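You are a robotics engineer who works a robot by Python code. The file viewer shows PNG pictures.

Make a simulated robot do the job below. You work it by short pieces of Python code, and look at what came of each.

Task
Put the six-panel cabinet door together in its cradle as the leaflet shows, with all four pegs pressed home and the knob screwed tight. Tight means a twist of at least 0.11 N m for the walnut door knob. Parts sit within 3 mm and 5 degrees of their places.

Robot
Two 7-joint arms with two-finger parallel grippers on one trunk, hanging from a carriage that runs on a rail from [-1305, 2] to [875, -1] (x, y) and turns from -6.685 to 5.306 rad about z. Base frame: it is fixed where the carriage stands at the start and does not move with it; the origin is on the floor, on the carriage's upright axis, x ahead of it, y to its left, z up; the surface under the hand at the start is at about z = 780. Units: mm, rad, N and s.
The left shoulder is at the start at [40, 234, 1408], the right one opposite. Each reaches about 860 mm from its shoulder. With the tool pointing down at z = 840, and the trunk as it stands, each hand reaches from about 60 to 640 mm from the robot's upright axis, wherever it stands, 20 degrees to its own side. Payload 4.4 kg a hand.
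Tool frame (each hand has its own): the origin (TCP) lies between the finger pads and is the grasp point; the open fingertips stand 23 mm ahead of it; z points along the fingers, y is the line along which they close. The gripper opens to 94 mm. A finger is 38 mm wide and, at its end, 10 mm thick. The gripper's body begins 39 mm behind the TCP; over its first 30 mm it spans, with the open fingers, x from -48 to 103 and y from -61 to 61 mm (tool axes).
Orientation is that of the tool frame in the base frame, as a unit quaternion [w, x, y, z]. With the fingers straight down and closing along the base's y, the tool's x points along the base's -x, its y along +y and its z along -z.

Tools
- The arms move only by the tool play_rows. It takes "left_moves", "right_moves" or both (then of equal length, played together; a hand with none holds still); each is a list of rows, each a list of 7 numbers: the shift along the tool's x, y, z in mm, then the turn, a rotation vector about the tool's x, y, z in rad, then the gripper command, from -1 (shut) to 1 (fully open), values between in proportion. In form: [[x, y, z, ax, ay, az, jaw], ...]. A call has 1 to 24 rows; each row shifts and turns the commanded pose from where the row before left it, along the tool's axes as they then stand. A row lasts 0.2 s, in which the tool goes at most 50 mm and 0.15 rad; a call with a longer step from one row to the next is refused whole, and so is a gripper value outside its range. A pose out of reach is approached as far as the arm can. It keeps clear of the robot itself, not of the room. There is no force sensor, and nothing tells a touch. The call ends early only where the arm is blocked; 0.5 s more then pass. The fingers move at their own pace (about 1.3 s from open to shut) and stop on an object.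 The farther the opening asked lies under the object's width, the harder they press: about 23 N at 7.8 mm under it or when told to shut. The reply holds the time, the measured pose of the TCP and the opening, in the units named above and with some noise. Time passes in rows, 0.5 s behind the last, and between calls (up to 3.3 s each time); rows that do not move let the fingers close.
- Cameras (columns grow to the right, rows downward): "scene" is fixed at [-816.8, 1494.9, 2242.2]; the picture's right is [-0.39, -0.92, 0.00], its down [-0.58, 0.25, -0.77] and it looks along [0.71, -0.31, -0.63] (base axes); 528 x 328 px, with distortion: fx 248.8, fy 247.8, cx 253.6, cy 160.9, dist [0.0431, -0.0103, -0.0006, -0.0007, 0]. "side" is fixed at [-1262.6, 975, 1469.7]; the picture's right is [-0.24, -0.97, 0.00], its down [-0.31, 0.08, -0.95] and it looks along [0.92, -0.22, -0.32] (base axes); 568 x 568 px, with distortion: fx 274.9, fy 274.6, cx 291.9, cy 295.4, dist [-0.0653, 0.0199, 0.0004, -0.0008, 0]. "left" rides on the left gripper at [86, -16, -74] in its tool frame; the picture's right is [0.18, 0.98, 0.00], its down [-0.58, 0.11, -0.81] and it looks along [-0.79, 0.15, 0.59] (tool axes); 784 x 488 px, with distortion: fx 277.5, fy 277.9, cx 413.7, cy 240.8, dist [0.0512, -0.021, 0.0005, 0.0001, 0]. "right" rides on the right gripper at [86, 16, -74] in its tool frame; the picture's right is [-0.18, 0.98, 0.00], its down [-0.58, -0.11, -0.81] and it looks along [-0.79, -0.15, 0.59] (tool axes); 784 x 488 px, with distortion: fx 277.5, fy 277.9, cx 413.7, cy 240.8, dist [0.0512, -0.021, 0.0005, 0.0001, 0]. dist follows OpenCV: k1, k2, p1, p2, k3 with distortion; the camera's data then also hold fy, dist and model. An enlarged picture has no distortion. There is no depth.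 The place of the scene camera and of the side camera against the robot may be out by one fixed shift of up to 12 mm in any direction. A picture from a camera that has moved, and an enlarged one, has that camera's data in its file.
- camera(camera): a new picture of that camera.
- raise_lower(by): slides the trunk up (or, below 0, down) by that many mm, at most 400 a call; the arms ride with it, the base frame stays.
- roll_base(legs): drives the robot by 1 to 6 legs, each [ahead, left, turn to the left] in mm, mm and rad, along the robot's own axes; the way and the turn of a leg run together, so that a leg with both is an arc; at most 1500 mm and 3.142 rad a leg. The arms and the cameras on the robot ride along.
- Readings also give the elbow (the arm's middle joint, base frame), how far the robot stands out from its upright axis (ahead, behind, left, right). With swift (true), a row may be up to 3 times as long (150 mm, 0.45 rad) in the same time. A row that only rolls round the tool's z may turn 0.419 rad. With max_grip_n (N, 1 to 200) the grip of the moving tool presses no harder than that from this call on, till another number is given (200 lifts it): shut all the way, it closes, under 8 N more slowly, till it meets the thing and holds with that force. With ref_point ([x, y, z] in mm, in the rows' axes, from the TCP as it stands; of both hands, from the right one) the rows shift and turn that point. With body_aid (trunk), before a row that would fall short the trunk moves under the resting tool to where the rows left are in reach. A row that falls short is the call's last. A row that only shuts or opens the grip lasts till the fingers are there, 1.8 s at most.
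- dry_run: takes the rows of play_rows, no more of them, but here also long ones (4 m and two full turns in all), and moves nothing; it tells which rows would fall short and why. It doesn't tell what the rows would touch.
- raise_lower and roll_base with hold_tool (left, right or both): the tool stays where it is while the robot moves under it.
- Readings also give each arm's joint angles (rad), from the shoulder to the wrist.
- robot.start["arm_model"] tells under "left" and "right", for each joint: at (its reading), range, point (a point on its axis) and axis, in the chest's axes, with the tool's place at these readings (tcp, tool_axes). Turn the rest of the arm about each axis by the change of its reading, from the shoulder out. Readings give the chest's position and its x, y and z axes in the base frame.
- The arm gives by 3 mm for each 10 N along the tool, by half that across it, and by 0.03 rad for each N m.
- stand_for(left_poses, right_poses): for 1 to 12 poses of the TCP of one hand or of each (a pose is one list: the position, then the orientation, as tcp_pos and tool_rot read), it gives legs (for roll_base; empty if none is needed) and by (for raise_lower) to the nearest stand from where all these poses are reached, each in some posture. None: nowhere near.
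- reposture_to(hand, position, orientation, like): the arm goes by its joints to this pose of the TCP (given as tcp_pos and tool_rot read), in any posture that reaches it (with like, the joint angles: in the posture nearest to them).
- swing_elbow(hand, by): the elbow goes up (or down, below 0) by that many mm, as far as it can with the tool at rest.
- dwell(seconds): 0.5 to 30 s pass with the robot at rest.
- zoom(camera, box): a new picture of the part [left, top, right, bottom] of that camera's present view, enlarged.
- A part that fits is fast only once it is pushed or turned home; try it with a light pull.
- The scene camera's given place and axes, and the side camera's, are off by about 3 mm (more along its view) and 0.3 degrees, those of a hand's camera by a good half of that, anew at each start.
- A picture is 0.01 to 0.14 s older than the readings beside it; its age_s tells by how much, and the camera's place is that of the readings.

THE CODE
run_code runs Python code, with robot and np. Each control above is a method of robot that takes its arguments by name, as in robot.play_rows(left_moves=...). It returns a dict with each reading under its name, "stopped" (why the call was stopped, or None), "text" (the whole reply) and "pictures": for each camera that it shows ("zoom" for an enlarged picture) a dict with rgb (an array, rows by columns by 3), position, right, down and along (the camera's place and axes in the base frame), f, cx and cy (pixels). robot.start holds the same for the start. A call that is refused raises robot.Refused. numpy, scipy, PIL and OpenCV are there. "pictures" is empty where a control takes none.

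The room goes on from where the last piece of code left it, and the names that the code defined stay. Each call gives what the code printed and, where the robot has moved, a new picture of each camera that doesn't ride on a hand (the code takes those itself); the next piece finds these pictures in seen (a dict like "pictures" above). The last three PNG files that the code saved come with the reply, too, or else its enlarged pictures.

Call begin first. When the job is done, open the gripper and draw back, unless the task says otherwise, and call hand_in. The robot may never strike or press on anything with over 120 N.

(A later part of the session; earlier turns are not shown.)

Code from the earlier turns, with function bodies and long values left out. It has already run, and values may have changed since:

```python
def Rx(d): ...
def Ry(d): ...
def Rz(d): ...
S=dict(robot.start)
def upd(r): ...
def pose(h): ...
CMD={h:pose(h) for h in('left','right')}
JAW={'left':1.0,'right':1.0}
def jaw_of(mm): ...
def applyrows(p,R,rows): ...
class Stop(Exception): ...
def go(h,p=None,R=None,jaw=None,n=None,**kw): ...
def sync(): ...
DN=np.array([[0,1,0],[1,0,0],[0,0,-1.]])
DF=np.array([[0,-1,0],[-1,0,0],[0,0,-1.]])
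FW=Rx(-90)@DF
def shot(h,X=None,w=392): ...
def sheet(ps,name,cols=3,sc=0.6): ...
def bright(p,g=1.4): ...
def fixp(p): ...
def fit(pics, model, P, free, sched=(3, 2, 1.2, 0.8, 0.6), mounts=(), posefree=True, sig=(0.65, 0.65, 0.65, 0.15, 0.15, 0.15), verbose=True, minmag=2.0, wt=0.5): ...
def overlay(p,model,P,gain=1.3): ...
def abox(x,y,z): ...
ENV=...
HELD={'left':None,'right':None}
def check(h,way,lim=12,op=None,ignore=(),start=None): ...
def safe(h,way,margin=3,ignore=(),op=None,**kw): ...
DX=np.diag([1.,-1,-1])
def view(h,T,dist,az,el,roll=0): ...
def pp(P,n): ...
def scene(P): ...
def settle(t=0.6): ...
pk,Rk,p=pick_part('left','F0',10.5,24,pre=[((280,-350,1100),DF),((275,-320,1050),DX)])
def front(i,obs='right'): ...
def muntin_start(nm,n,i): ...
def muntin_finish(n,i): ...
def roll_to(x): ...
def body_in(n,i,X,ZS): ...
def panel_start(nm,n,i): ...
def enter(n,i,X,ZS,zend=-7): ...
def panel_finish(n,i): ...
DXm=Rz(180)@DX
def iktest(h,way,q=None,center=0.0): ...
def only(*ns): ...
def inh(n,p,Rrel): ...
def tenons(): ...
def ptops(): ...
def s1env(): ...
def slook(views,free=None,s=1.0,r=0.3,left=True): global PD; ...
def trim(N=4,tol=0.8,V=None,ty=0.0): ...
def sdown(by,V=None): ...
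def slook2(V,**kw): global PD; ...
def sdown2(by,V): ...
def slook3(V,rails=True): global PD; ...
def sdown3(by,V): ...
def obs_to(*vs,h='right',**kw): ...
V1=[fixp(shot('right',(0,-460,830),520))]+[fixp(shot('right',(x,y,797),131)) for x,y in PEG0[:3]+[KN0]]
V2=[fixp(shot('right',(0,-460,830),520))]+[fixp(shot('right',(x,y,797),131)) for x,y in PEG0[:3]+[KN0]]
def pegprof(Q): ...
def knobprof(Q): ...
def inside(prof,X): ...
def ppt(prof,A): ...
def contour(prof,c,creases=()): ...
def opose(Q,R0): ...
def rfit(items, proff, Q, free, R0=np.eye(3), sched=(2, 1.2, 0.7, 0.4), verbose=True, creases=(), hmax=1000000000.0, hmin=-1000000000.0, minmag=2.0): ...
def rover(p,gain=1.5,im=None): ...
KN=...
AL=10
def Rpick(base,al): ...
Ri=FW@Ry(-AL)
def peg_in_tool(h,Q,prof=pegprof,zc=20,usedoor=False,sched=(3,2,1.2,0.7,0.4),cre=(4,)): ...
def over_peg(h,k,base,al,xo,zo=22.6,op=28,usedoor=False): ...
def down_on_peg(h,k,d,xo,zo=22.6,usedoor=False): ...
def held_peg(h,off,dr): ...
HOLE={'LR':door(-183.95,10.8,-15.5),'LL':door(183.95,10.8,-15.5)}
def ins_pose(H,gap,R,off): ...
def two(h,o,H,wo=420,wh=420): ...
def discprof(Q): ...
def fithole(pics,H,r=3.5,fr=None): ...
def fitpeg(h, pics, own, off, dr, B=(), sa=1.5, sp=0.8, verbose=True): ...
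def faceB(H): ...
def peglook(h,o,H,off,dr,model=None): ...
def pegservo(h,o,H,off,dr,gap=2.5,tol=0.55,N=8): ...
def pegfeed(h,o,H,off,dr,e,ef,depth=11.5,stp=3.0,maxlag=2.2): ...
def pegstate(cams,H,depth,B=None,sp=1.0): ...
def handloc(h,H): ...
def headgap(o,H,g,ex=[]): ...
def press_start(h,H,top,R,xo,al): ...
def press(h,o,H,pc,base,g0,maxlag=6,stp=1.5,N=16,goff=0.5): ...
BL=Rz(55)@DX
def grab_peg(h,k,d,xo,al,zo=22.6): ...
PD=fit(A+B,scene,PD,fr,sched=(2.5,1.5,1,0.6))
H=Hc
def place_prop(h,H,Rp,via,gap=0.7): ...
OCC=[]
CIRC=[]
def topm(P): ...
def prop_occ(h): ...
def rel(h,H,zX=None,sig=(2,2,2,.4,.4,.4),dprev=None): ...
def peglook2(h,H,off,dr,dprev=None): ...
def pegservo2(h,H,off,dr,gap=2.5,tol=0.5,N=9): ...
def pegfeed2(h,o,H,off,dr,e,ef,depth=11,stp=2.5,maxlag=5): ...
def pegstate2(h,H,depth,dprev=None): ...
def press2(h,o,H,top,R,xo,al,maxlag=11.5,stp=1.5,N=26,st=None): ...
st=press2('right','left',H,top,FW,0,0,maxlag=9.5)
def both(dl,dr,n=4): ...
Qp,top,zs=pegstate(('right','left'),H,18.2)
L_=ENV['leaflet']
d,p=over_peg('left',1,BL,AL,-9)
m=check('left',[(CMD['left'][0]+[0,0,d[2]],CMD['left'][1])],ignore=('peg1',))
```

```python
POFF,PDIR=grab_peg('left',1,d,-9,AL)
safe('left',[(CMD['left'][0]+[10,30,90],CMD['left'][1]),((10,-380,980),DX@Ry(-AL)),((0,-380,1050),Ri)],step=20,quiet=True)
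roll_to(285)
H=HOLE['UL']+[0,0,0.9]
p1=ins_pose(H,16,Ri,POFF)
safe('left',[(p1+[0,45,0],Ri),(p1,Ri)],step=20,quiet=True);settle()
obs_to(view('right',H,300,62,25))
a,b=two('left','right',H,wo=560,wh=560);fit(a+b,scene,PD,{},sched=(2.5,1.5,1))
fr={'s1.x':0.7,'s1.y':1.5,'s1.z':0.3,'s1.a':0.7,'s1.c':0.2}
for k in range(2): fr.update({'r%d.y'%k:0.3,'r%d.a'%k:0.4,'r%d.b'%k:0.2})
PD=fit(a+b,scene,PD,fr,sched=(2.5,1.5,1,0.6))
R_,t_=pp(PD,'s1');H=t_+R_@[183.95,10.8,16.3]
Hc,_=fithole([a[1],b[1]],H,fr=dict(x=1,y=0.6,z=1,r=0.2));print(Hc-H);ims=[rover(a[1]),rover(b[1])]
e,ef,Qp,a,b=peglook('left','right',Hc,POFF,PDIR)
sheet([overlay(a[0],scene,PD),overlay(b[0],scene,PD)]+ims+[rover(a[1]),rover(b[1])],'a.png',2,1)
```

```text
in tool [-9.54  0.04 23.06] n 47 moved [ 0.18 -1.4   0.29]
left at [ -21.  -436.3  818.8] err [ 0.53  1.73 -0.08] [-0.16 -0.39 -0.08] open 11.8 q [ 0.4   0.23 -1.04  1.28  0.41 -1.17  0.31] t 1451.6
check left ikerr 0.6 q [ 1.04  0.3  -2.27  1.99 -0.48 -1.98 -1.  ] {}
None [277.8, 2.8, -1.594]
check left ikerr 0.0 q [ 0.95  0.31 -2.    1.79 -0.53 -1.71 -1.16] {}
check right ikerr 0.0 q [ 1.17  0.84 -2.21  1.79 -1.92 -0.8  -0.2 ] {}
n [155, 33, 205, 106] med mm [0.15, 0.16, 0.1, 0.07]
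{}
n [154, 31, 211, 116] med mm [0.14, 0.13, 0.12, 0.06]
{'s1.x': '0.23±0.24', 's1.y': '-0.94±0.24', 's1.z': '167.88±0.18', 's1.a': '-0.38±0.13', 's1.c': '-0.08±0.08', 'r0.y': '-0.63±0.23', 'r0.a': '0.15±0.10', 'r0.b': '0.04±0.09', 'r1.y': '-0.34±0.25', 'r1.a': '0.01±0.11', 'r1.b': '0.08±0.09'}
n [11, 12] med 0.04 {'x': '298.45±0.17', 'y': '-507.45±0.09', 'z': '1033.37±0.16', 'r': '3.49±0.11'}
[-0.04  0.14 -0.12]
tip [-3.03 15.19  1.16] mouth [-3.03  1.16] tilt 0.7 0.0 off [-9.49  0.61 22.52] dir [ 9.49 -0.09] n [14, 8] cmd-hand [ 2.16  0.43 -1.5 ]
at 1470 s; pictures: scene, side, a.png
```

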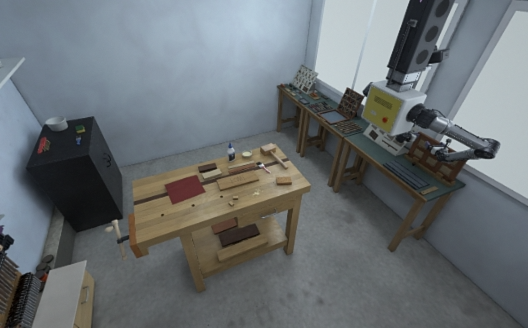

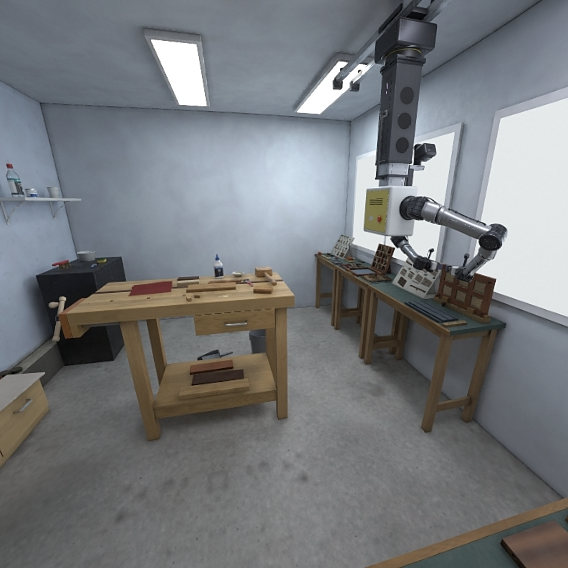

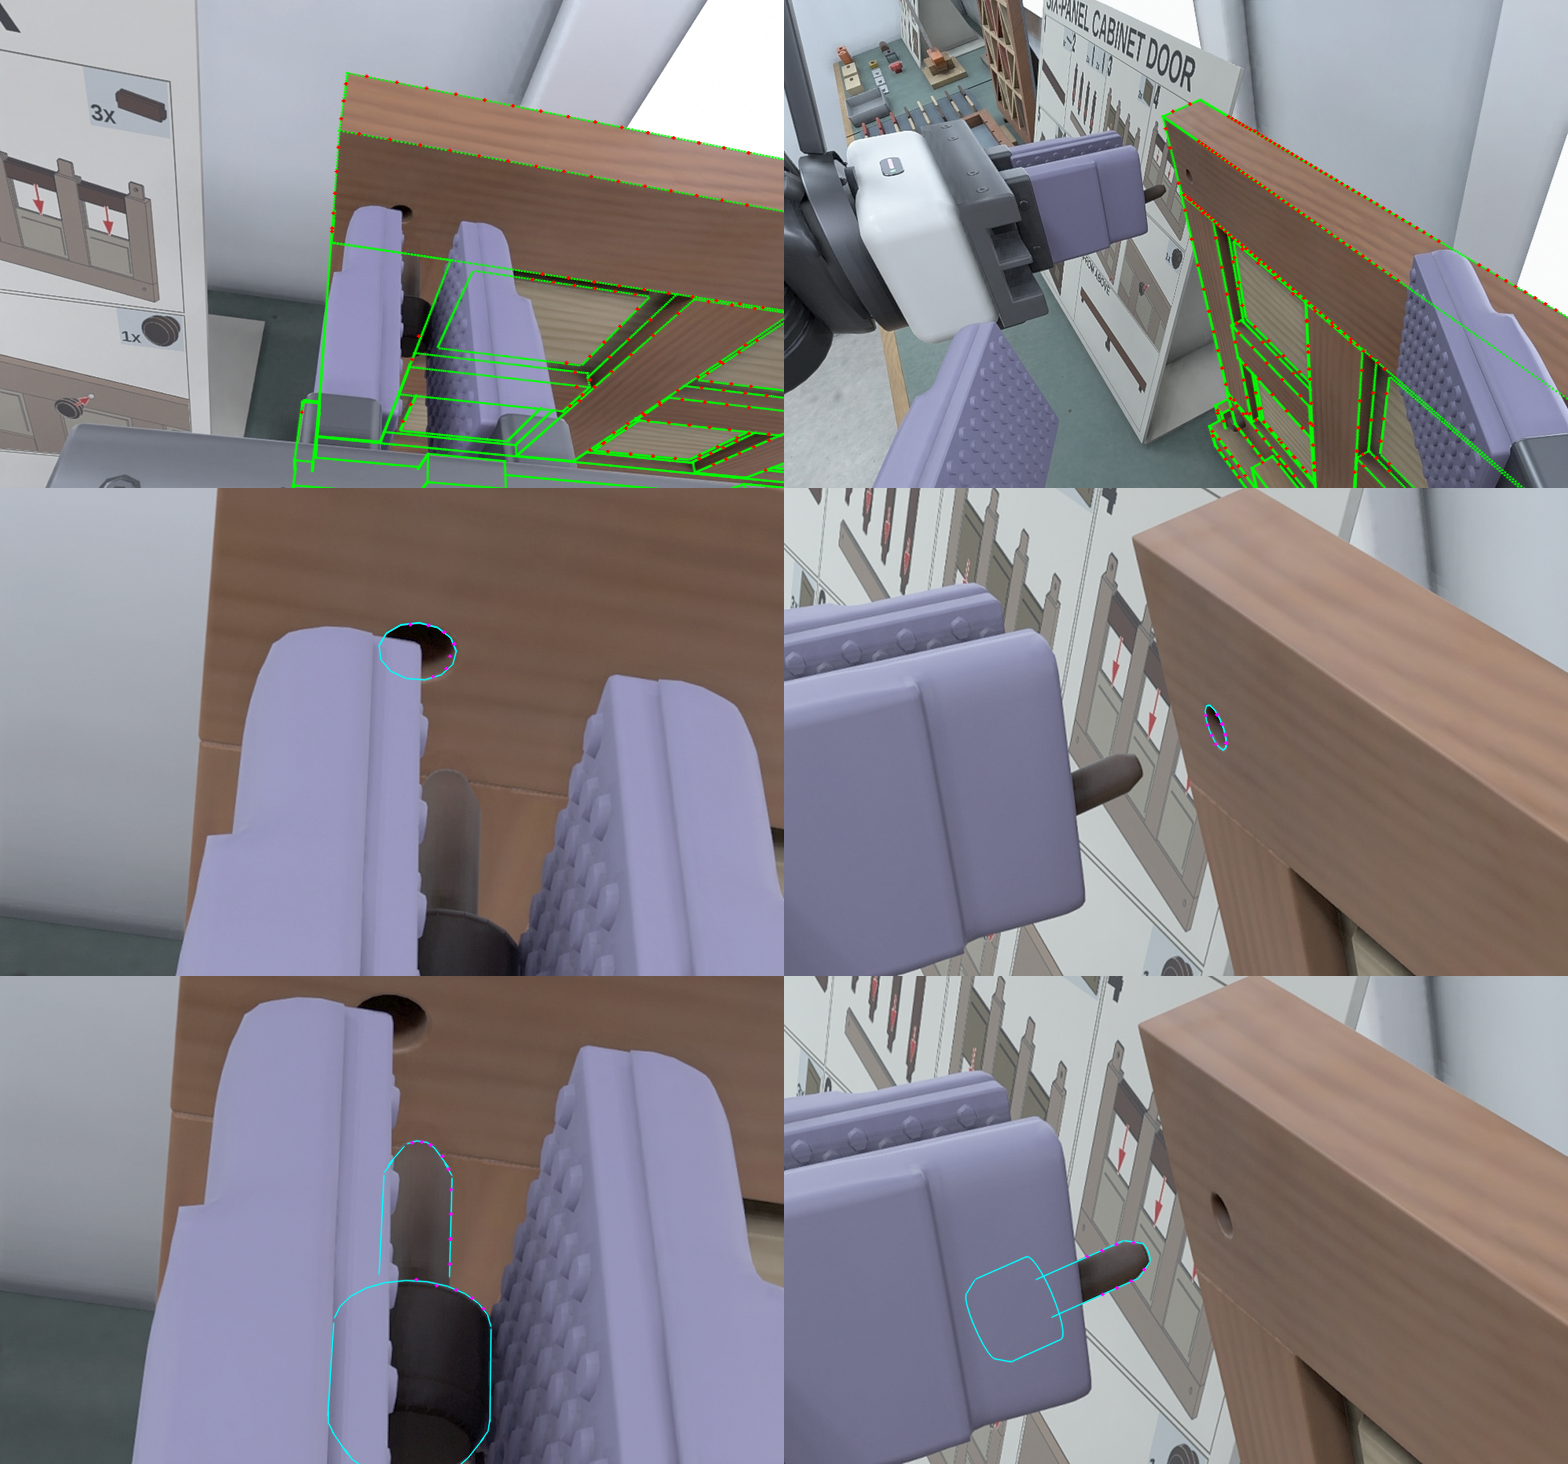

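```python
HOLE['UL']=Hc;H=Hc;POFF=np.array([-9.5,0.45,22.6]);PDIR=Ry(9.6)@[0,0,1.]
go('right',jaw=-1,n=2,quiet=True);settle(1.5)
p,pb=place_prop('right',H+[0,0,2],DXm,[((100,-400,1150),Rz(40)@Rx(-60)@DF),((170,-450,1150),DXm)],gap=1.0)
prop_occ('right');CIRC[:]=[(H,3.45)]
e,ef,Qp,ps=pegservo2('left',H,POFF,PDIR)
sheet([overlay(ps[0],topm,PD),rover(ps[1],im=overlay(ps[1],topm,PD,1.6)),bright(shot('right',H,200),1.5)],'a.png',2,1)
```

```text
check right ikerr 0.0 q [ 1.27  0.11 -1.65  1.23  1.32 -1.37 -0.43] {}
n [109] med mm [0.26]
{}
[ 0.74 -5.14 60.72] [ 0.39 -0.27 -0.09  0.22 -0.01 -0.02]
check right ikerr 0.0 q [ 1.14  0.07 -1.61  1.11  1.21 -1.32 -0.5 ] {('finger', 'r0'): (11.4, [299.0, -550.0, 1040.0]), ('finger', 's1'): (5.9, [299.0, -550.0, 1050.0]), ('body', 's1'): (11.7, [298.0, -551.0, 1030.0])}
prop [ 0.76 -8.2   0.46] 91 [ 0.09 -0.23 -0.27  0.11 -0.    0.01] read [ 1.15 -8.25  0.63]
prop [ 0.92 -3.2   0.34] 85 [ 0.   -0.73 -0.65  0.08 -0.02 -0.01] read [ 0.35 -2.25  0.93]
prop [ 0.51 -1.91 -0.06] 70 [-0.01 -0.36 -1.17  0.01 -0.04  0.02] read [ 0.15 -1.25  1.53]
prop [ 0.51 -1.93 -0.01] 70 [-0.01 -0.38 -1.17  0.01 -0.04  0.02] read [ 0.15 -1.25  1.63]
prop [-0.45 -0.72 -0.14] 40 [ 0.02  0.21 -0.72  0.1  -0.03  0.01] read [ 0.15 -1.85  0.43]
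tip [-3.03 15.29  1.22] tilt 0.6 0.0 off [-9.51  0.55 22.58] n [116, 35] 14 d [-0.06  0.33  0.    0.09  0.    0.08] cmd-read [ 2.85  0.3  -1.91]
tip [ 0.09  4.77 -0.36] tilt 0.5 -0.0 off [-9.52  0.54 22.57] n [99, 44] 14 d [-0.67  0.43 -0.6   0.09 -0.07 -0.12] cmd-read [ 1.78  0.08 -0.81]
tip [ 0.59  3.51 -0.43] tilt 0.5 -0.1 off [-9.51  0.52 22.59] n [100, 43] 14 d [-0.72  0.3  -0.05  0.04 -0.15  0.01] cmd-read [ 1.02 -0.38 -0.69]
tip [ 0.11  2.53 -0.55] tilt 0.5 -0.1 off [-9.53  0.53 22.57] n [99, 43] 14 d [-1.02  0.62 -0.97  0.02 -0.09 -0.12] cmd-read [ 0.77  0.12 -1.14]
tip [-0.73  2.74 -1.02] tilt 0.4 -0.1 off [-9.51  0.52 22.58] n [97, 38] 14 d [-0.67  0.48 -0.77  0.05  0.09 -0.11] cmd-read [ 1.4   0.02 -0.01]
tip [0.76 3.52 0.25] tilt 0.6 0.0 off [-9.52  0.55 22.57] n [98, 40] 14 d [-1.12  0.35 -0.69  0.06 -0.07  0.05] cmd-read [ 0.94 -1.88 -1.4 ]
tip [0.57 3.6  0.23] tilt 0.5 0.0 off [-9.51  0.54 22.58] n [97, 45] 14 d [-1.18  0.39 -0.73  0.04 -0.05  0.03] cmd-read [ 0.59 -2.59 -1.55]
tip [-0.33  1.63  0.07] tilt 0.5 -0.1 off [-9.48  0.53 22.61] n [94, 35] 14 d [-0.6  -0.16 -1.01  0.17 -0.08 -0.08] cmd-read [ 1.44 -0.85 -1.29]
at 1498 s; pictures: scene, side, a.png
```

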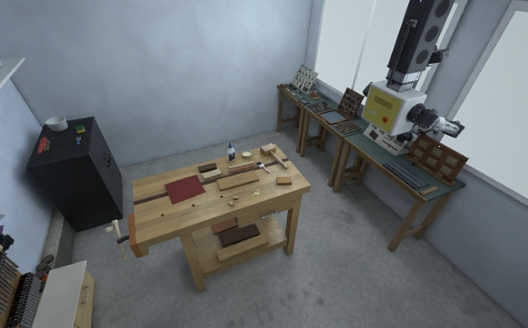

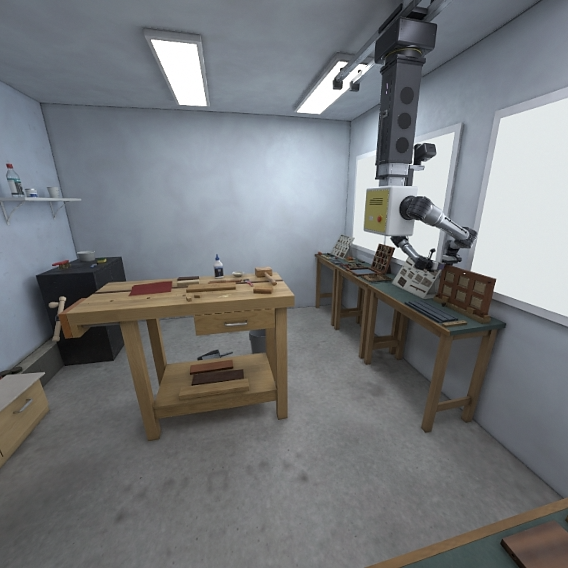

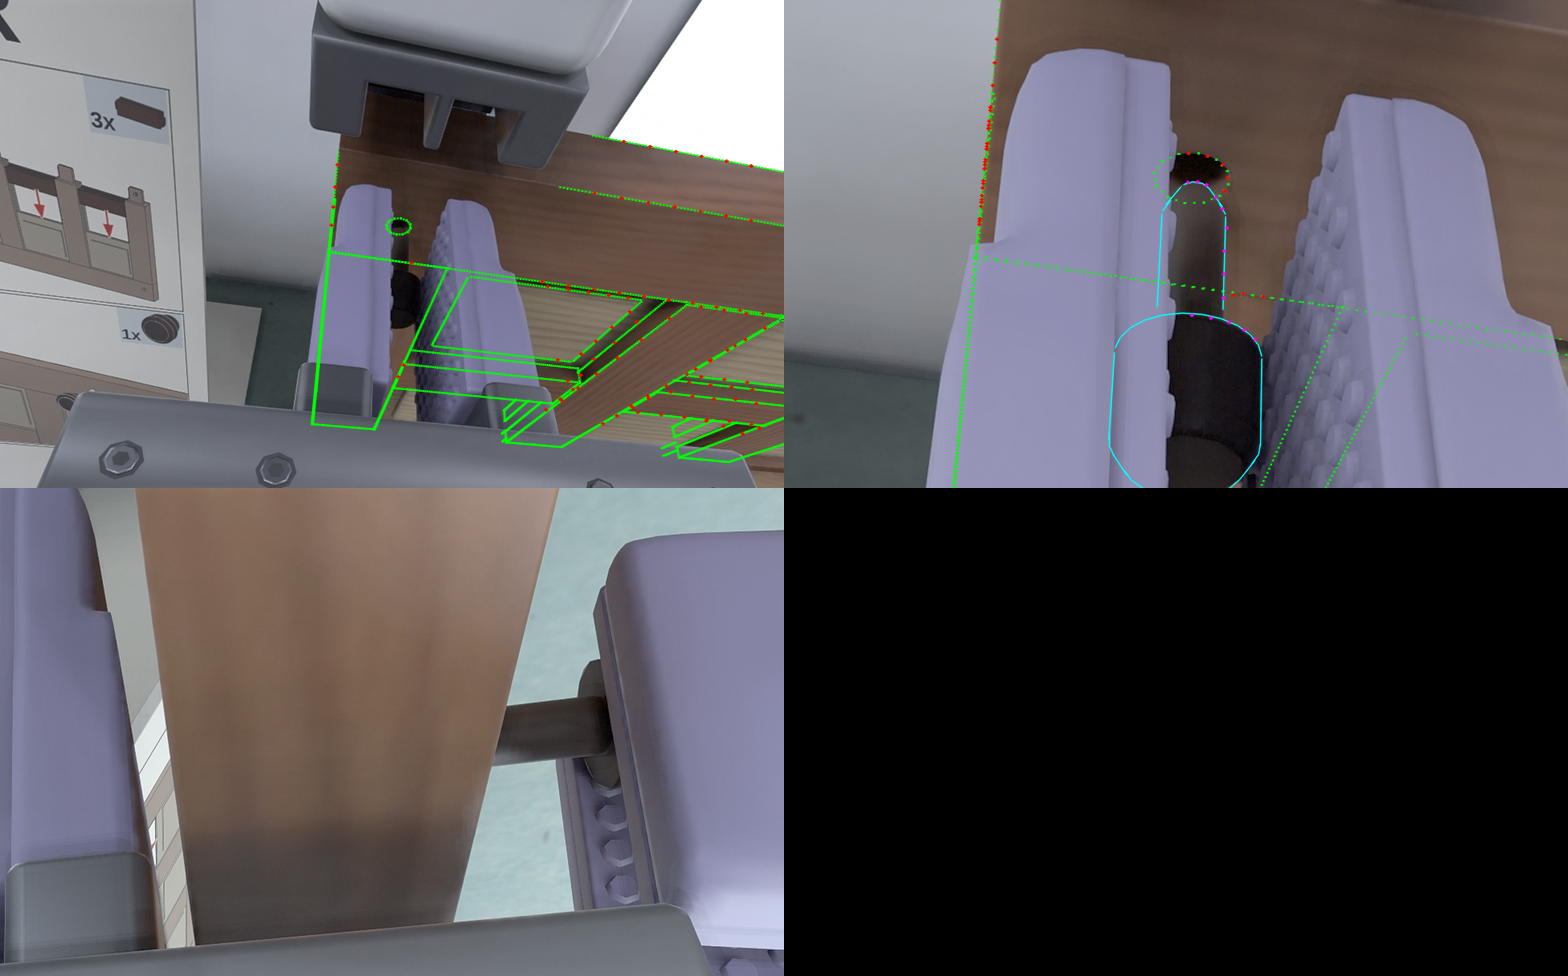

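```python
go('right',CMD['right'][0]+[0,1.3,0],n=2,quiet=True);settle()
e,ef,Qp,ps=pegservo2('left',H,POFF,PDIR,gap=2,tol=0.55)
if np.hypot(e[0],e[2])>0.8: raise Stop('not centred')
e,ef,Qp,ps=pegfeed2('left','right',H,POFF,PDIR,e,ef)
ims=[rover(ps[1],im=overlay(ps[1],topm,PD,1.6)),bright(shot('right',H,200),1.5)]
if e[1]<-9:
    go('left',CMD['left'][0]+[0,1.0,0],n=2,quiet=True)
    go('left',jaw=jaw_of(18),n=3,quiet=True);settle();HELD['left']=None
    go('left',CMD['left'][0]+[0,24,-0.5],step=4,quiet=True);settle()
    CIRC[:]=[]
    Qp,top,ps=pegstate2('left',H,-e[1]);ims+=[rover(ps[1],im=overlay(ps[1],topm,PD,1.8)),bright(shot('right',H,200),1.5)]
sheet(ims,'a.png',2,1)
```

```text
tip [-0.2   1.53 -0.02] tilt 0.4 -0.2 off [-9.48  0.51 22.62] n [99, 41] 14 d [-0.53 -0.27 -1.2   0.03 -0.05 -0.19] cmd-read [ 1.34 -0.95 -1.29]
tip [-1.21 -0.74 -0.57] tilt 0.5 -0.2 off [-9.53  0.54 22.56] n [92, 33] 10 d [-1.04 -0.24 -0.75  0.08  0.11 -0.12] cmd-read [ 1.54 -1.35  0.01]
    lag 0.4 door back -0.2 prop moved 0.0
tip [-0.42 -2.21 -0.48] tilt 0.5 -0.1 off [-9.52  0.53 22.57] n [89, 34] 10 d [-1.29  0.69 -1.15  0.01 -0.   -0.15] cmd-read [ 1.84 -1.65 -1.61]
    lag 0.7 door back 0.7 prop moved 0.0
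tip [-0.08 -4.54  0.14] tilt 0.7 -0.1 off [-9.47  0.48 22.62] n [87, 31] 8 d [-1.04 -0.24 -0.45  0.15 -0.17 -0.14] cmd-read [ 1.65 -2.25 -1.27]
    lag 1.3 door back -0.2 prop moved 0.0
tip [-0.05 -5.92 -0.14] tilt 0.4 0.0 off [-9.44  0.42 22.65] n [85, 28] 7 d [-0.86  3.32 -0.73 -0.22 -0.03  0.06] cmd-read [ 1.95 -0.25 -0.17]
    lag -0.7 door back 3.3 prop moved -0.3
tip [-0.08 -6.84 -0.03] tilt 0.2 -0.1 off [-9.56  0.51 22.55] n [86, 27] 7 d [-1.    2.43 -2.04 -0.29 -0.15  0.04] cmd-read [ 1.35 -1.65 -1.67]
    lag 0.7 door back 2.4 prop moved 0.1
tip [ 0.   -9.93 -0.05] tilt 0.4 0.1 off [-9.48  0.47 22.61] n [68, 17] 5 d [-1.09  2.39 -1.4  -0.12 -0.09  0.23] cmd-read [ 1.15 -1.95 -0.47]
    lag 1.0 door back 2.4 prop moved 0.1
tip [  0.14 -11.28  -0.  ] tilt 0.2 0.1 off [-9.41  0.47 22.66] n [68, 15] 4 d [-1.16  2.93 -1.61 -0.17 -0.07  0.14] cmd-read [ 1.25 -1.63 -0.77]
    lag 0.7 door back 2.9 prop moved 0.0
head gap 7.30 top [-0.15 18.31  0.17] tilt 0.3 0.2 n 44 d [-0.86  0.16 -0.41  0.06 -0.04 -0.05]
at 1512 s; pictures: scene, side, a.png
```

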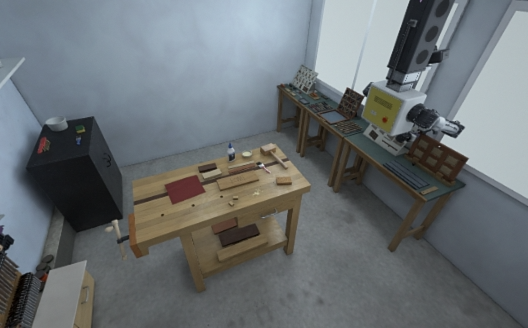

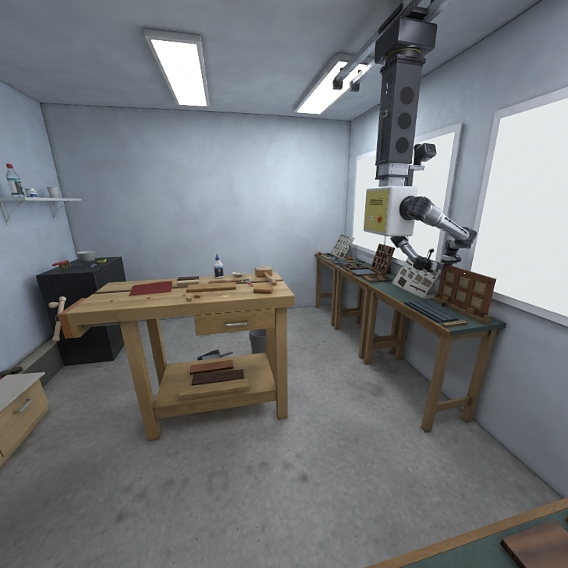

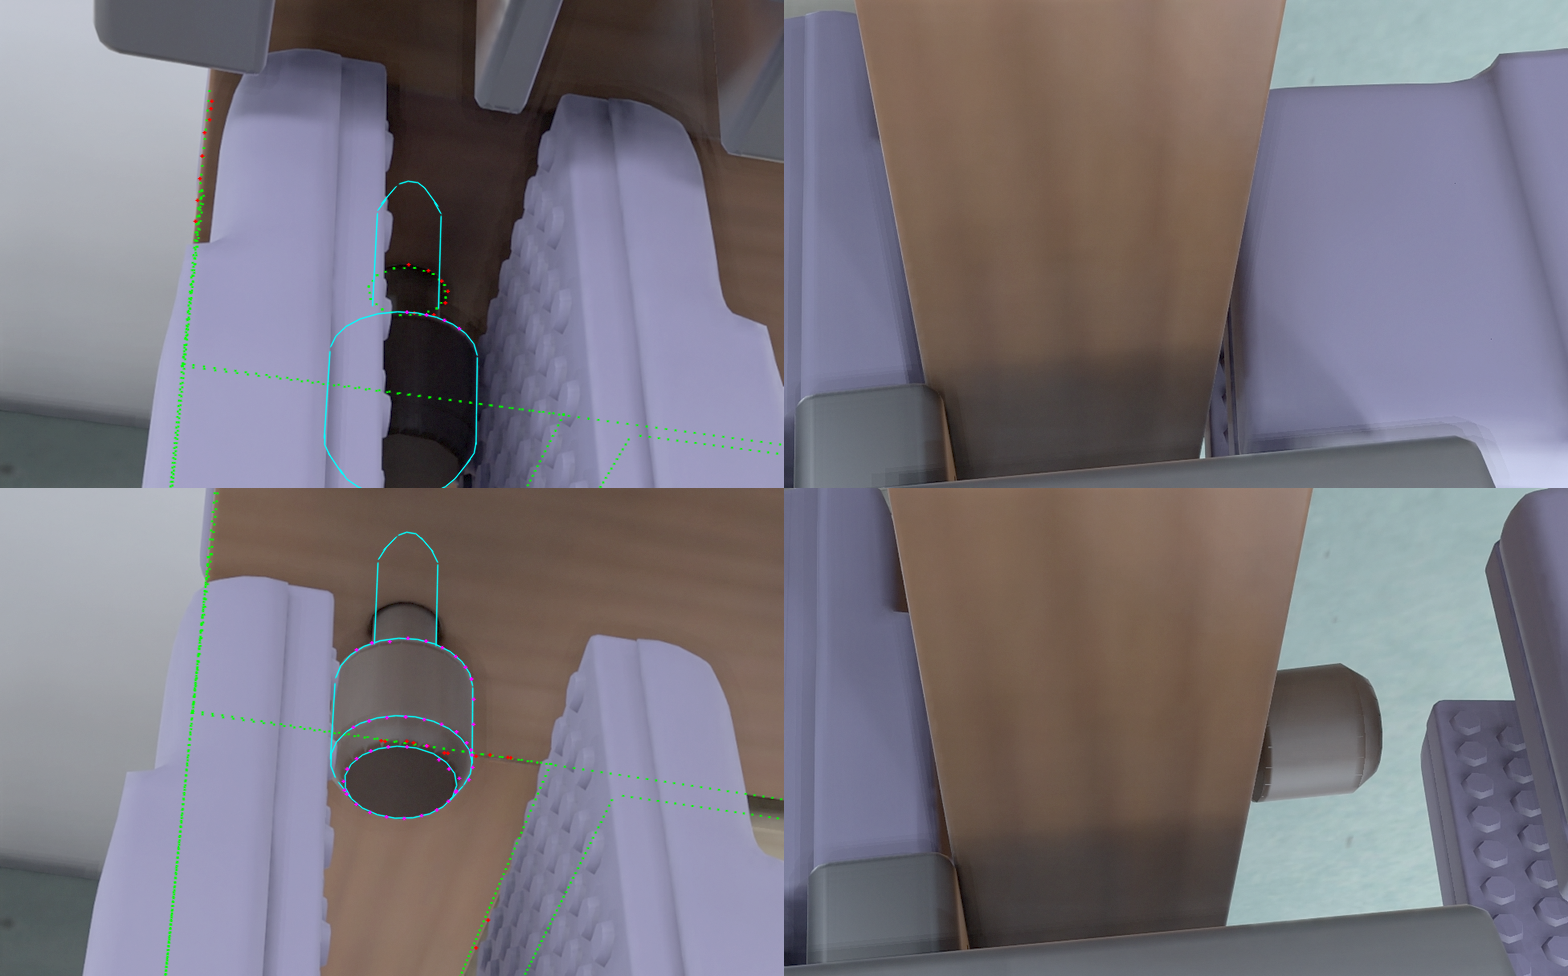

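```python
st=press2('left','right',H,top,FW,0,0,maxlag=9.8)
```

```text
start [-0.15  1.83  0.05] [-1.24 -0.19 -0.9   0.05  0.03  0.02]
adv -0.88 lag [-0.3  1.1 -0.7] side [0.22 0.38] d [-0.37  0.93 -1.6   0.14] prop back 0.0 comp 0.0 hands apart 75.9 n 120
adv -0.58 lag [-0.2  0.6  0.2] side [ 0.02 -0.3 ] d [-0.52  1.73 -1.56  0.06] prop back 0.0 comp 0.0 hands apart 74.9 n 115
adv -0.22 lag [-0.4 -0.3  0.7] side [-0.07 -0.69] d [-1.51  2.33 -1.32 -0.02] prop back 0.8 comp 0.0 hands apart 75.1 n 116
adv 0.79 lag [-0.5  0.4  0.1] side [ 0.06 -0.45] d [-1.6   2.53 -1.27 -0.1 ] prop back 1.3 comp 0.0 hands apart 73.4 n 115
adv 2.03 lag [ 0.9 -1.2  1.4] side [-0.85 -1.38] d [-0.68  2.04 -1.37  0.01] prop back 2.9 comp 1.2 hands apart 75.1 n 114
adv 2.61 lag [ 0.6  -2.5  -0.55] side [-0.62  0.3 ] d [-0.45  1.31 -1.63  0.01] prop back 2.4 comp 2.4 hands apart 74.4 n 111
adv 2.88 lag [ 2.   -3.8   0.35] side [-1.29 -0.32] d [ 0.09  1.25 -1.43  0.15] prop back 0.6 comp 3.6 hands apart 72.4 n 113
adv 3.27 lag [ 1.52 -4.8   1.05] side [-0.69 -0.68] d [-0.12  1.89 -1.6   0.11] prop back 0.9 comp 3.6 hands apart 72.2 n 114
adv 3.47 lag [ 1.62 -6.2   1.15] side [-0.56 -0.84] d [ 0.16  2.   -1.63  0.05] prop back 1.1 comp 3.6 hands apart 72.3 n 112
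adv 6.95 lag [ 1.82 -4.7   1.15] side [-0.57 -0.67] d [ 0.08  1.05 -0.45  0.16] prop back 0.4 comp 3.6 hands apart 68.6 n 111
adv 7.06 lag [ 2.12 -5.9   1.05] side [-0.78 -0.63] d [ 0.22  1.2  -0.59  0.1 ] prop back 0.5 comp 3.6 hands apart 68.4 n 111
adv 7.32 lag [ 0.62 -5.9   0.75] side [-0.05 -0.57] d [-0.59  1.95 -1.48  0.03] prop back 1.1 comp 3.6 hands apart 67.5 n 112
adv 7.33 lag [ 0.62 -7.2   0.75] side [-0.06 -0.58] d [-0.61  2.09 -1.5  -0.  ] prop back 1.3 comp 3.6 hands apart 67.5 n 113
adv 7.75 lag [ 2.42 -9.2   0.75] side [-1.   -0.61] d [ 0.31  2.43 -1.37 -0.14] prop back 3.2 comp 4.8 hands apart 69.9 n 110
adv 7.55 lag [  2.92 -11.     1.15] side [-1.07 -0.9 ] d [ 0.37  2.31 -1.19 -0.08] prop back 3.0 comp 6.0 hands apart 70.0 n 107
at 1541 s; pictures: scene, side, a.png
```

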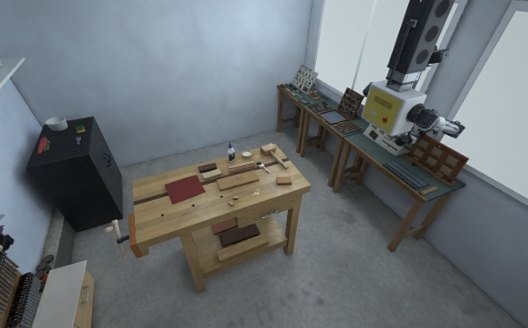

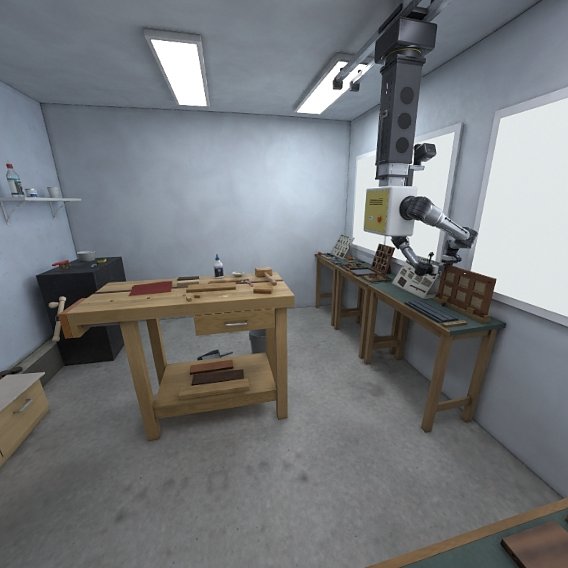

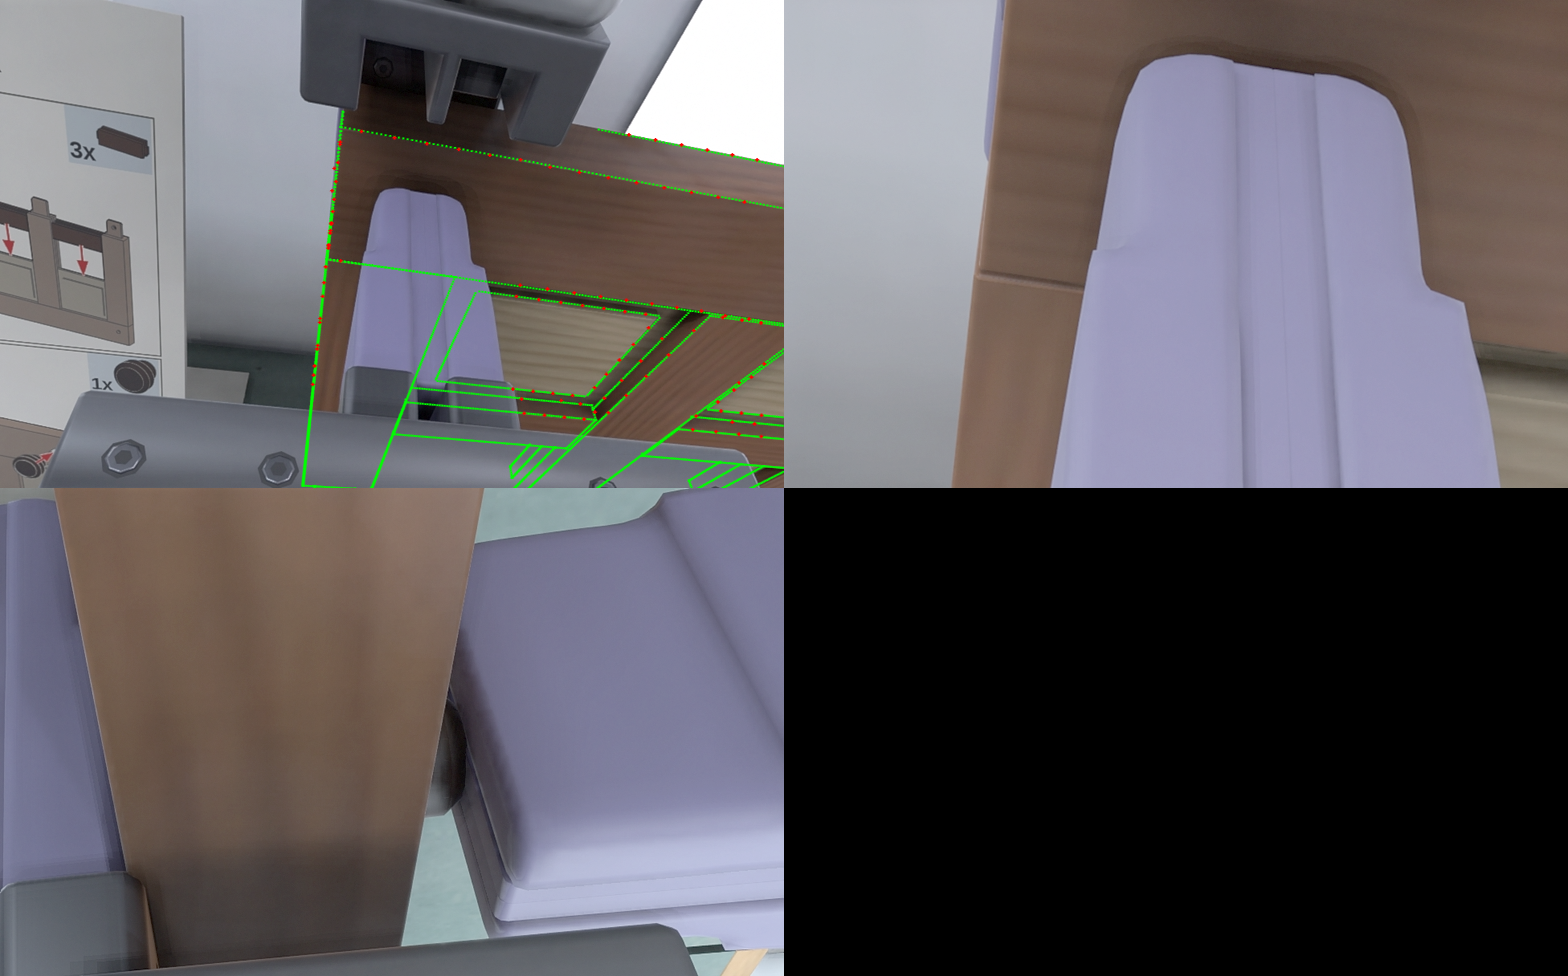

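```python
both([0,11.5,0],[0,-st['comp'],0],6);settle()
both([0,18,0],[0,-6,0],5);go('left',jaw=jaw_of(40),n=2,quiet=True);settle(1.0)
Qp,top,ps=pegstate2('left',H,18.2)
ENV['pegUL']=abox((H[0]-6.4,H[0]+6.4),(H[1],H[1]+11),(H[2]-6.4,H[2]+6.4))
CMD['right']=pose('right');safe('right',[(CMD['right'][0]+[0,0,85],DXm)],step=10,quiet=True,op=0)
OCC[:]=[]
obs_to(((170,-450,1150),DXm),((100,-400,1150),Rz(40)@Rx(-60)@DF),view('right',H,300,72,20))
Qp,top,zs=pegstate(('left','right'),H,18.2)
sheet([rover(x) for x in zs]+[bright(x,1.6) for x in zs],'a.png',2,1)
```

```text
head gap -0.04 top [ 0.16 10.97  0.08] tilt 0.1 -0.4 n 43 d [-0.02  0.58 -0.75  0.09  0.24 -0.18]
check right ikerr 0.0 q [ 1.24  0.13 -1.54  1.3   1.26 -1.47 -0.42] {('finger', 'r0'): (9.4, [300.0, -548.0, 1041.0]), ('finger', 's1'): (4.1, [300.0, -548.0, 1041.0])}
check right ikerr 0.0 q [ 1.01  0.81 -1.96  1.52 -2.43 -0.9   0.27] {}
head gap -0.54 top [-0.01 10.47 -0.17] tilt 0.1 -0.6 n [40, 23]
at 1557 s; pictures: scene, side, a.png
```

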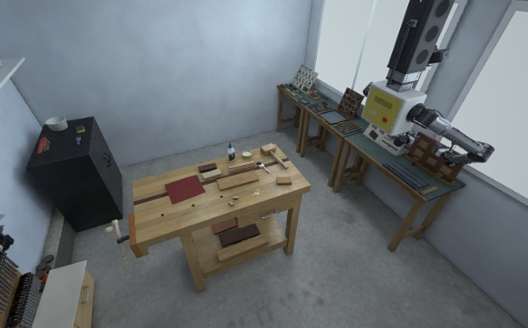

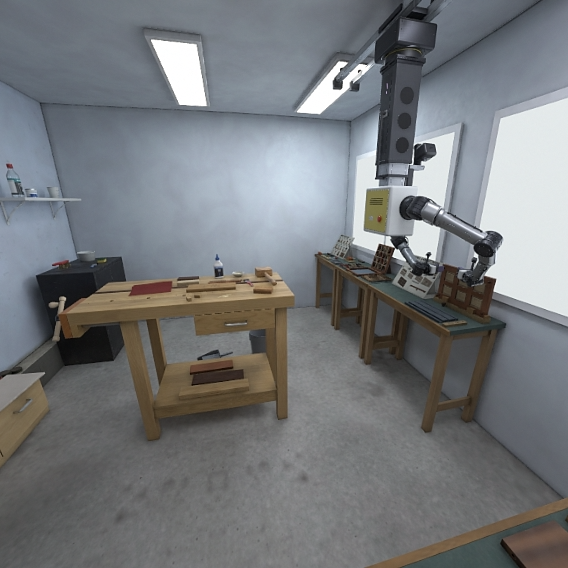

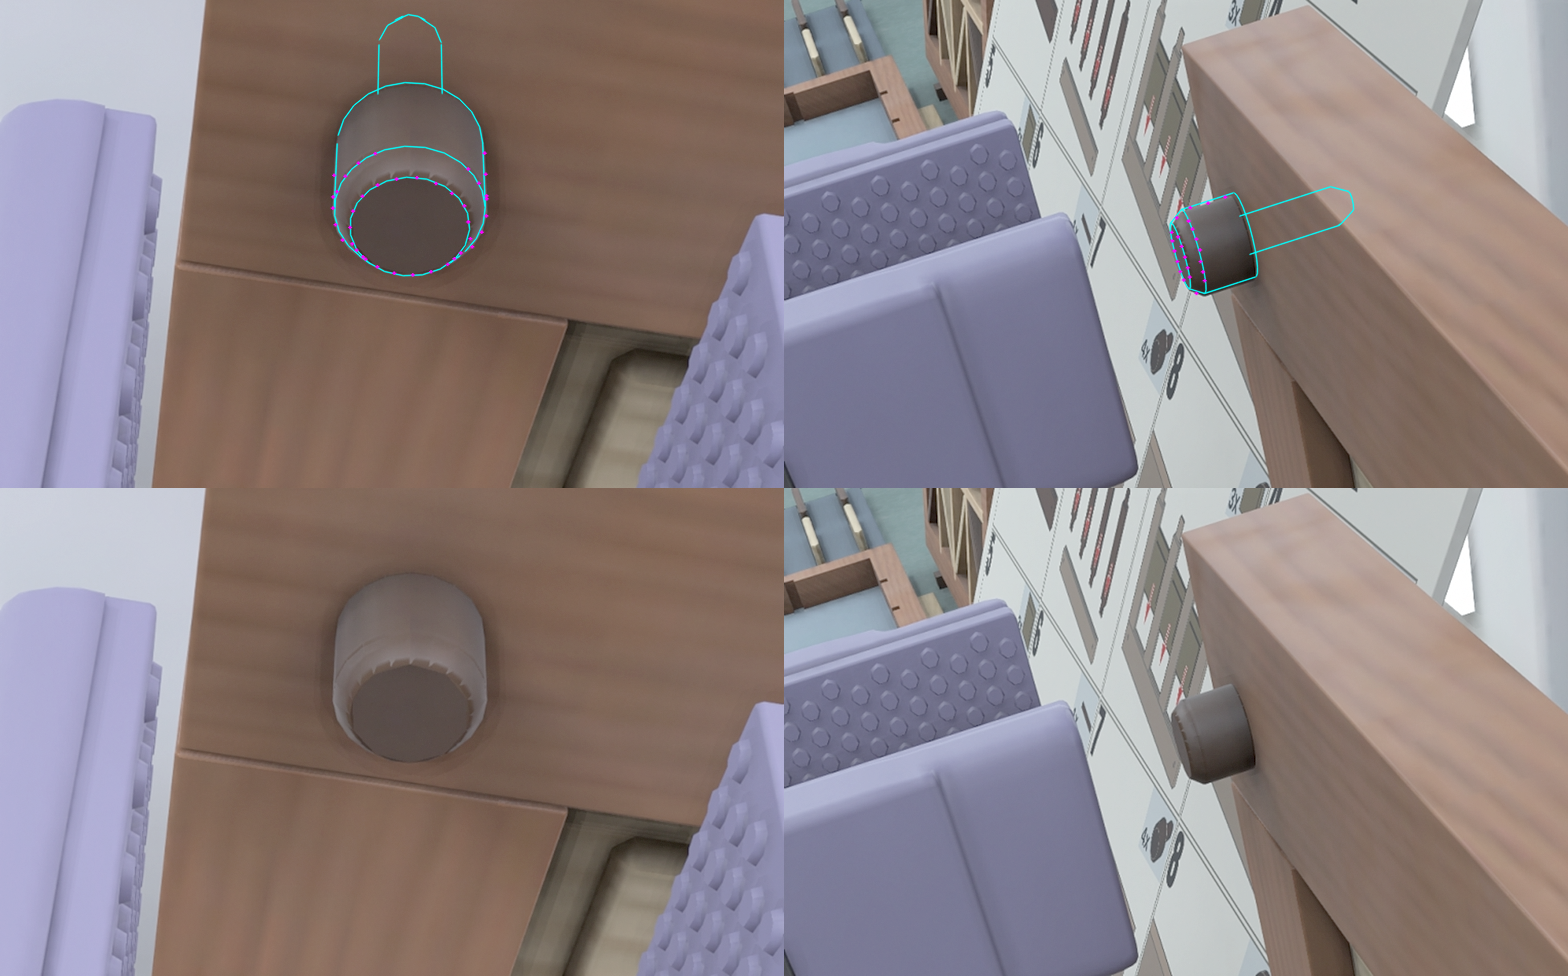

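```python
sync()
safe('right',[((20,-330,1080),Rz(25)@Rx(-70)@DF,1.0)],quiet=True,step=20)
RK_=DN@Ry(-20)
kc=np.array([KN['x'],KN['y'],800.2]);pk=kc-RK_@[-8.6,0,15.9];print(pk)
safe('left',[(CMD['left'][0]+[0,50,0],FW),((300,-380,1000),DX@Ry(-10),jaw_of(44)),(pk+[0,25,110],RK_),(pk+[0,8,45],RK_)],quiet=True,step=20);settle()
obs_to(view('right',kc,280,55,35))
a=[fixp(shot('left',kc,500)),fixp(shot('left',kc,160))];b=[fixp(shot('right',kc,500)),fixp(shot('right',kc,131))]
fit(a+b,scene,PD,{},sched=(2.5,1.5,1))
KN=rfit([(a[1],[]),(b[1],[]),(V1[4],[]),(V2[4],[])],knobprof,KN,dict(x=1,y=1,z=0.2,rs=1,hs=1,r1=1,rh=1,h1=1,h2=1,rc=1,H=1),sched=(2,1.2,0.7,0.4))
print(a[1]['tcpe']-CMD['left'][0])
check('left',[(pk,RK_)],ignore=('knob',))
sheet([rover(a[1]),rover(b[1])],'a.png',2,1)
```

```text
check right ikerr 0.0 q [ 0.53  1.25 -1.62  2.28 -1.   -0.78 -1.23] {('finger', 's1'): (-5.2, [101.0, -451.0, 1064.0]), ('finger', 'stud'): (6.6, [101.0, -451.0, 1064.0])}
Traceback (most recent call last):
  File "code166", line 2, in <module>
    safe('right',[((20,-330,1080),Rz(25)@Rx(-70)@DF,1.0)],quiet=True,step=20)
    ~~~~^^^^^^^^^^^^^^^^^^^^^^^^^^^^^^^^^^^^^^^^^^^^^^^^^^^^^^^^^^^^^^^^^^^^^
  File "code29", line 48, in safe
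    if m<margin: raise Stop('clearance %.1f'%m)
                 ^^^^^^^^^^^^^^^^^^^^^^^^^^^^^^
Stop: clearance -5.2
at 1557 s; pictures: none, as the robot has not moved
```

```python
safe('right',[((20,-330,1080),Rz(25)@Rx(-70)@DF)],quiet=True,step=20,op=0);go('right',jaw=1.0,n=2,quiet=True)
RK_=DN@Ry(-20)
kc=np.array([KN['x'],KN['y'],800.2]);pk=kc-RK_@[-8.6,0,15.9];print(pk)
safe('left',[(CMD['left'][0]+[0,50,0],FW),((300,-380,1000),DX@Ry(-10),jaw_of(44)),(pk+[0,25,110],RK_),(pk+[0,8,45],RK_)],quiet=True,step=20);settle()
obs_to(view('right',kc,280,55,35))
a=[fixp(shot('left',kc,500)),fixp(shot('left',kc,160))];b=[fixp(shot('right',kc,500)),fixp(shot('right',kc,131))]
fit(a+b,scene,PD,{},sched=(2.5,1.5,1))
KN=rfit([(a[1],[]),(b[1],[]),(V1[4],[]),(V2[4],[])],knobprof,KN,dict(x=1,y=1,z=0.2,rs=1,hs=1,r1=1,rh=1,h1=1,h2=1,rc=1,H=1),sched=(2,1.2,0.7,0.4))
print(a[1]['tcpe']-CMD['left'][0])
check('left',[(pk,RK_)],ignore=('knob',))
sheet([rover(a[1]),rover(b[1])],'a.png',2,1)
```

```text
check right ikerr 0.0 q [ 0.53  1.25 -1.62  2.28 -1.   -0.78 -1.23] {}
[ 210.93 -459.49  812.2 ]
check left ikerr 0.0 q [ 0.2  -0.26 -0.53  1.1  -0.34 -1.13  0.68] {('finger', 'cheek1'): (9.8, [211.0, -451.0, 857.0])}
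check right ikerr 0.0 q [ 0.61  0.7  -1.88  1.2  -2.2  -0.86 -0.04] {}
n [163, 43, 153, 59] med mm [0.19, 0.09, 0.11, 0.1]
{}
n [76, 53, 38, 55] med 0.09 {'x': '211.33±0.04', 'y': '-473.38±0.06', 'z': '780.08±0.08', 'rs': '8.80±0.06', 'hs': '11.54±0.39', 'r1': '9.63±0.68', 'rh': '14.08±0.05', 'h1': '14.70±0.10', 'h2': '24.54±0.15', 'rc': '10.37±0.24', 'H': '28.35±0.16'}
[ 0.63 -0.25  0.91]
check left ikerr 0.0 q [ 0.34 -0.21 -0.74  0.83 -0.2  -0.98  0.88] {('finger', 'table'): (3.7, [211.0, -459.0, 812.0]), ('finger', 'cradle'): (1.8, [211.0, -459.0, 812.0]), ('finger', 'cheek1'): (3.9, [211.0, -457.0, 823.0])}
at 1573 s; pictures: scene, side, a.png
```

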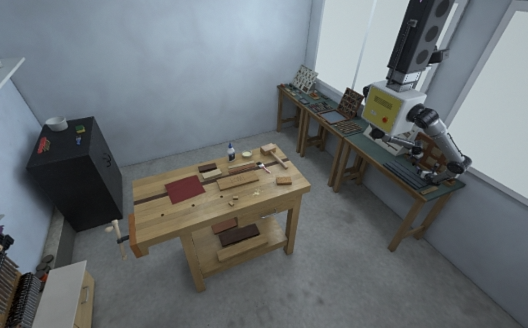

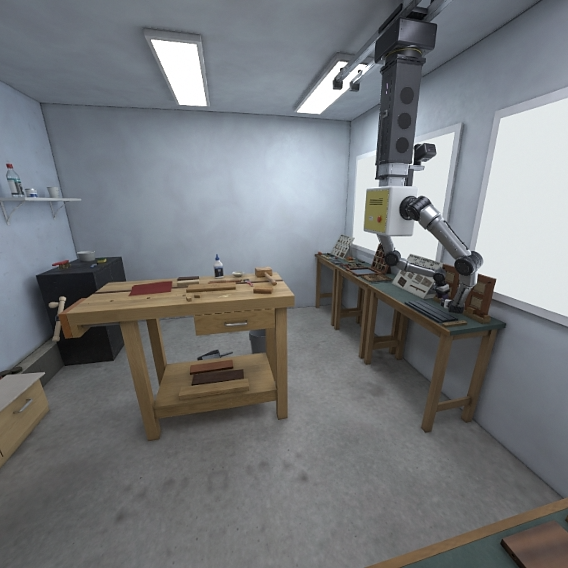

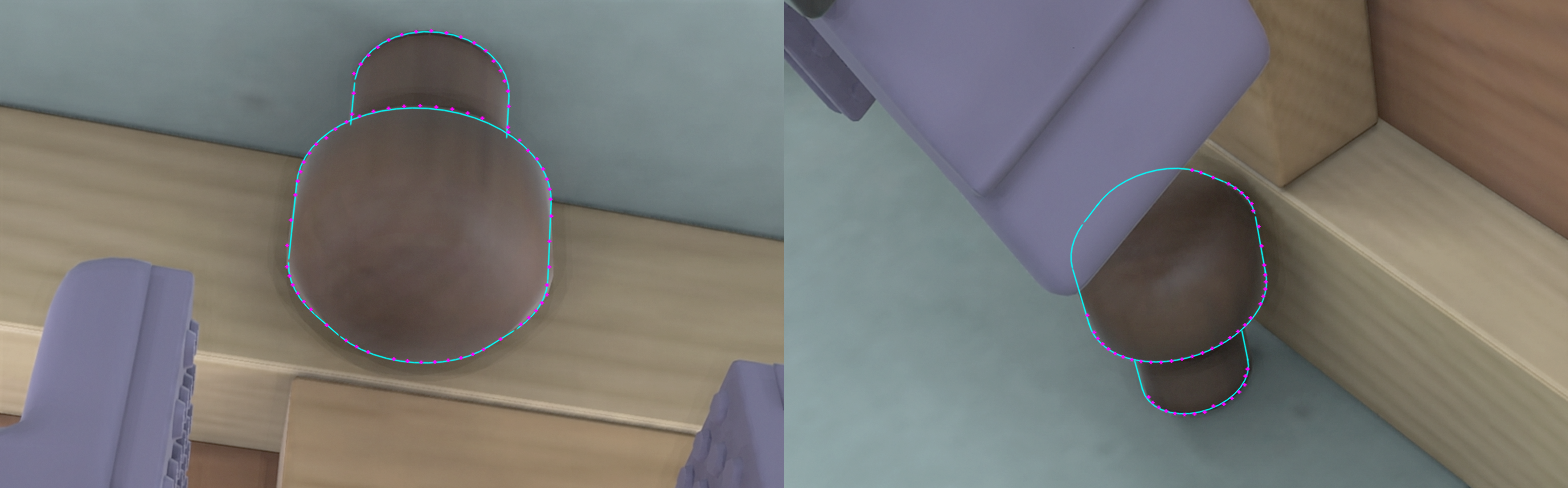

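```python
CMD['left']=(a[1]['tcpe'].copy(),a[1]['Rte'].copy())
pk2=np.array([KN['x'],-457.2,813.8])
go('left',pk2+[0,3,12],RK_,step=6,quiet=True);settle()
for it in range(4):
    p=fixp(shot('left',kc,500));fit([p],scene,PD,{},sched=(2.5,1.5,1),verbose=False);d=pk2-p['tcpe'];print(d,len(p['obs']))
    if abs(d[0])<0.7 and abs(d[1])<1.2 and abs(d[2])<1.3: break
    go('left',CMD['left'][0]+d*0.85,step=4,n=3,quiet=True);settle(0.5)
z1=bright(shot('right',kc,160),1.5)
go('left',jaw=jaw_of(32),n=2,quiet=True);settle(0.5)
go('left',jaw=-1,n=3);settle()
pg=fixp(shot('left',kc,500));fit([pg],scene,PD,{},sched=(2.5,1.5,1),verbose=False)
KOFF=pg['Rte'].T@(np.array([KN['x'],KN['y'],780.2])-pg['tcpe']);print(KOFF)
z2=bright(shot('right',kc,160),1.5)
if 26<S['left_opening']<29.5:
    ENV.pop('knob');go('left',CMD['left'][0]+[0,6,4],step=3,quiet=True);go('left',CMD['left'][0]+[0,14,45],step=8);settle()
sheet([z1,z2,bright(shot('right',pose('left')[0],200),1.5),bright(shot('left',pose('left')[0]+[0,-15,-15],200),1.5)],'a.png',2,1)
```

```text
[ -1.23  -2.25 -12.12] 82
[-0.36 -0.76 -2.85] 75
[0.65 0.33 0.47] 73
left at [ 210.5 -458.1  812.8] err [ 0.53 -1.34 -0.28] [0.21 0.15 0.38] open 27.0 q [ 0.38 -0.16 -0.87  0.84 -0.1  -1.    0.97] t 1580.7
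[-3.64  0.6  36.75]
left at [ 210.6 -436.9  859.2] err [ 0.63 -0.14 -2.88] [0.21 0.15 0.38] open 27.0 q [ 0.31 -0.09 -0.89  1.15 -0.1  -1.21  0.96] t 1583.9
at 1584 s; pictures: scene, side, a.png
```

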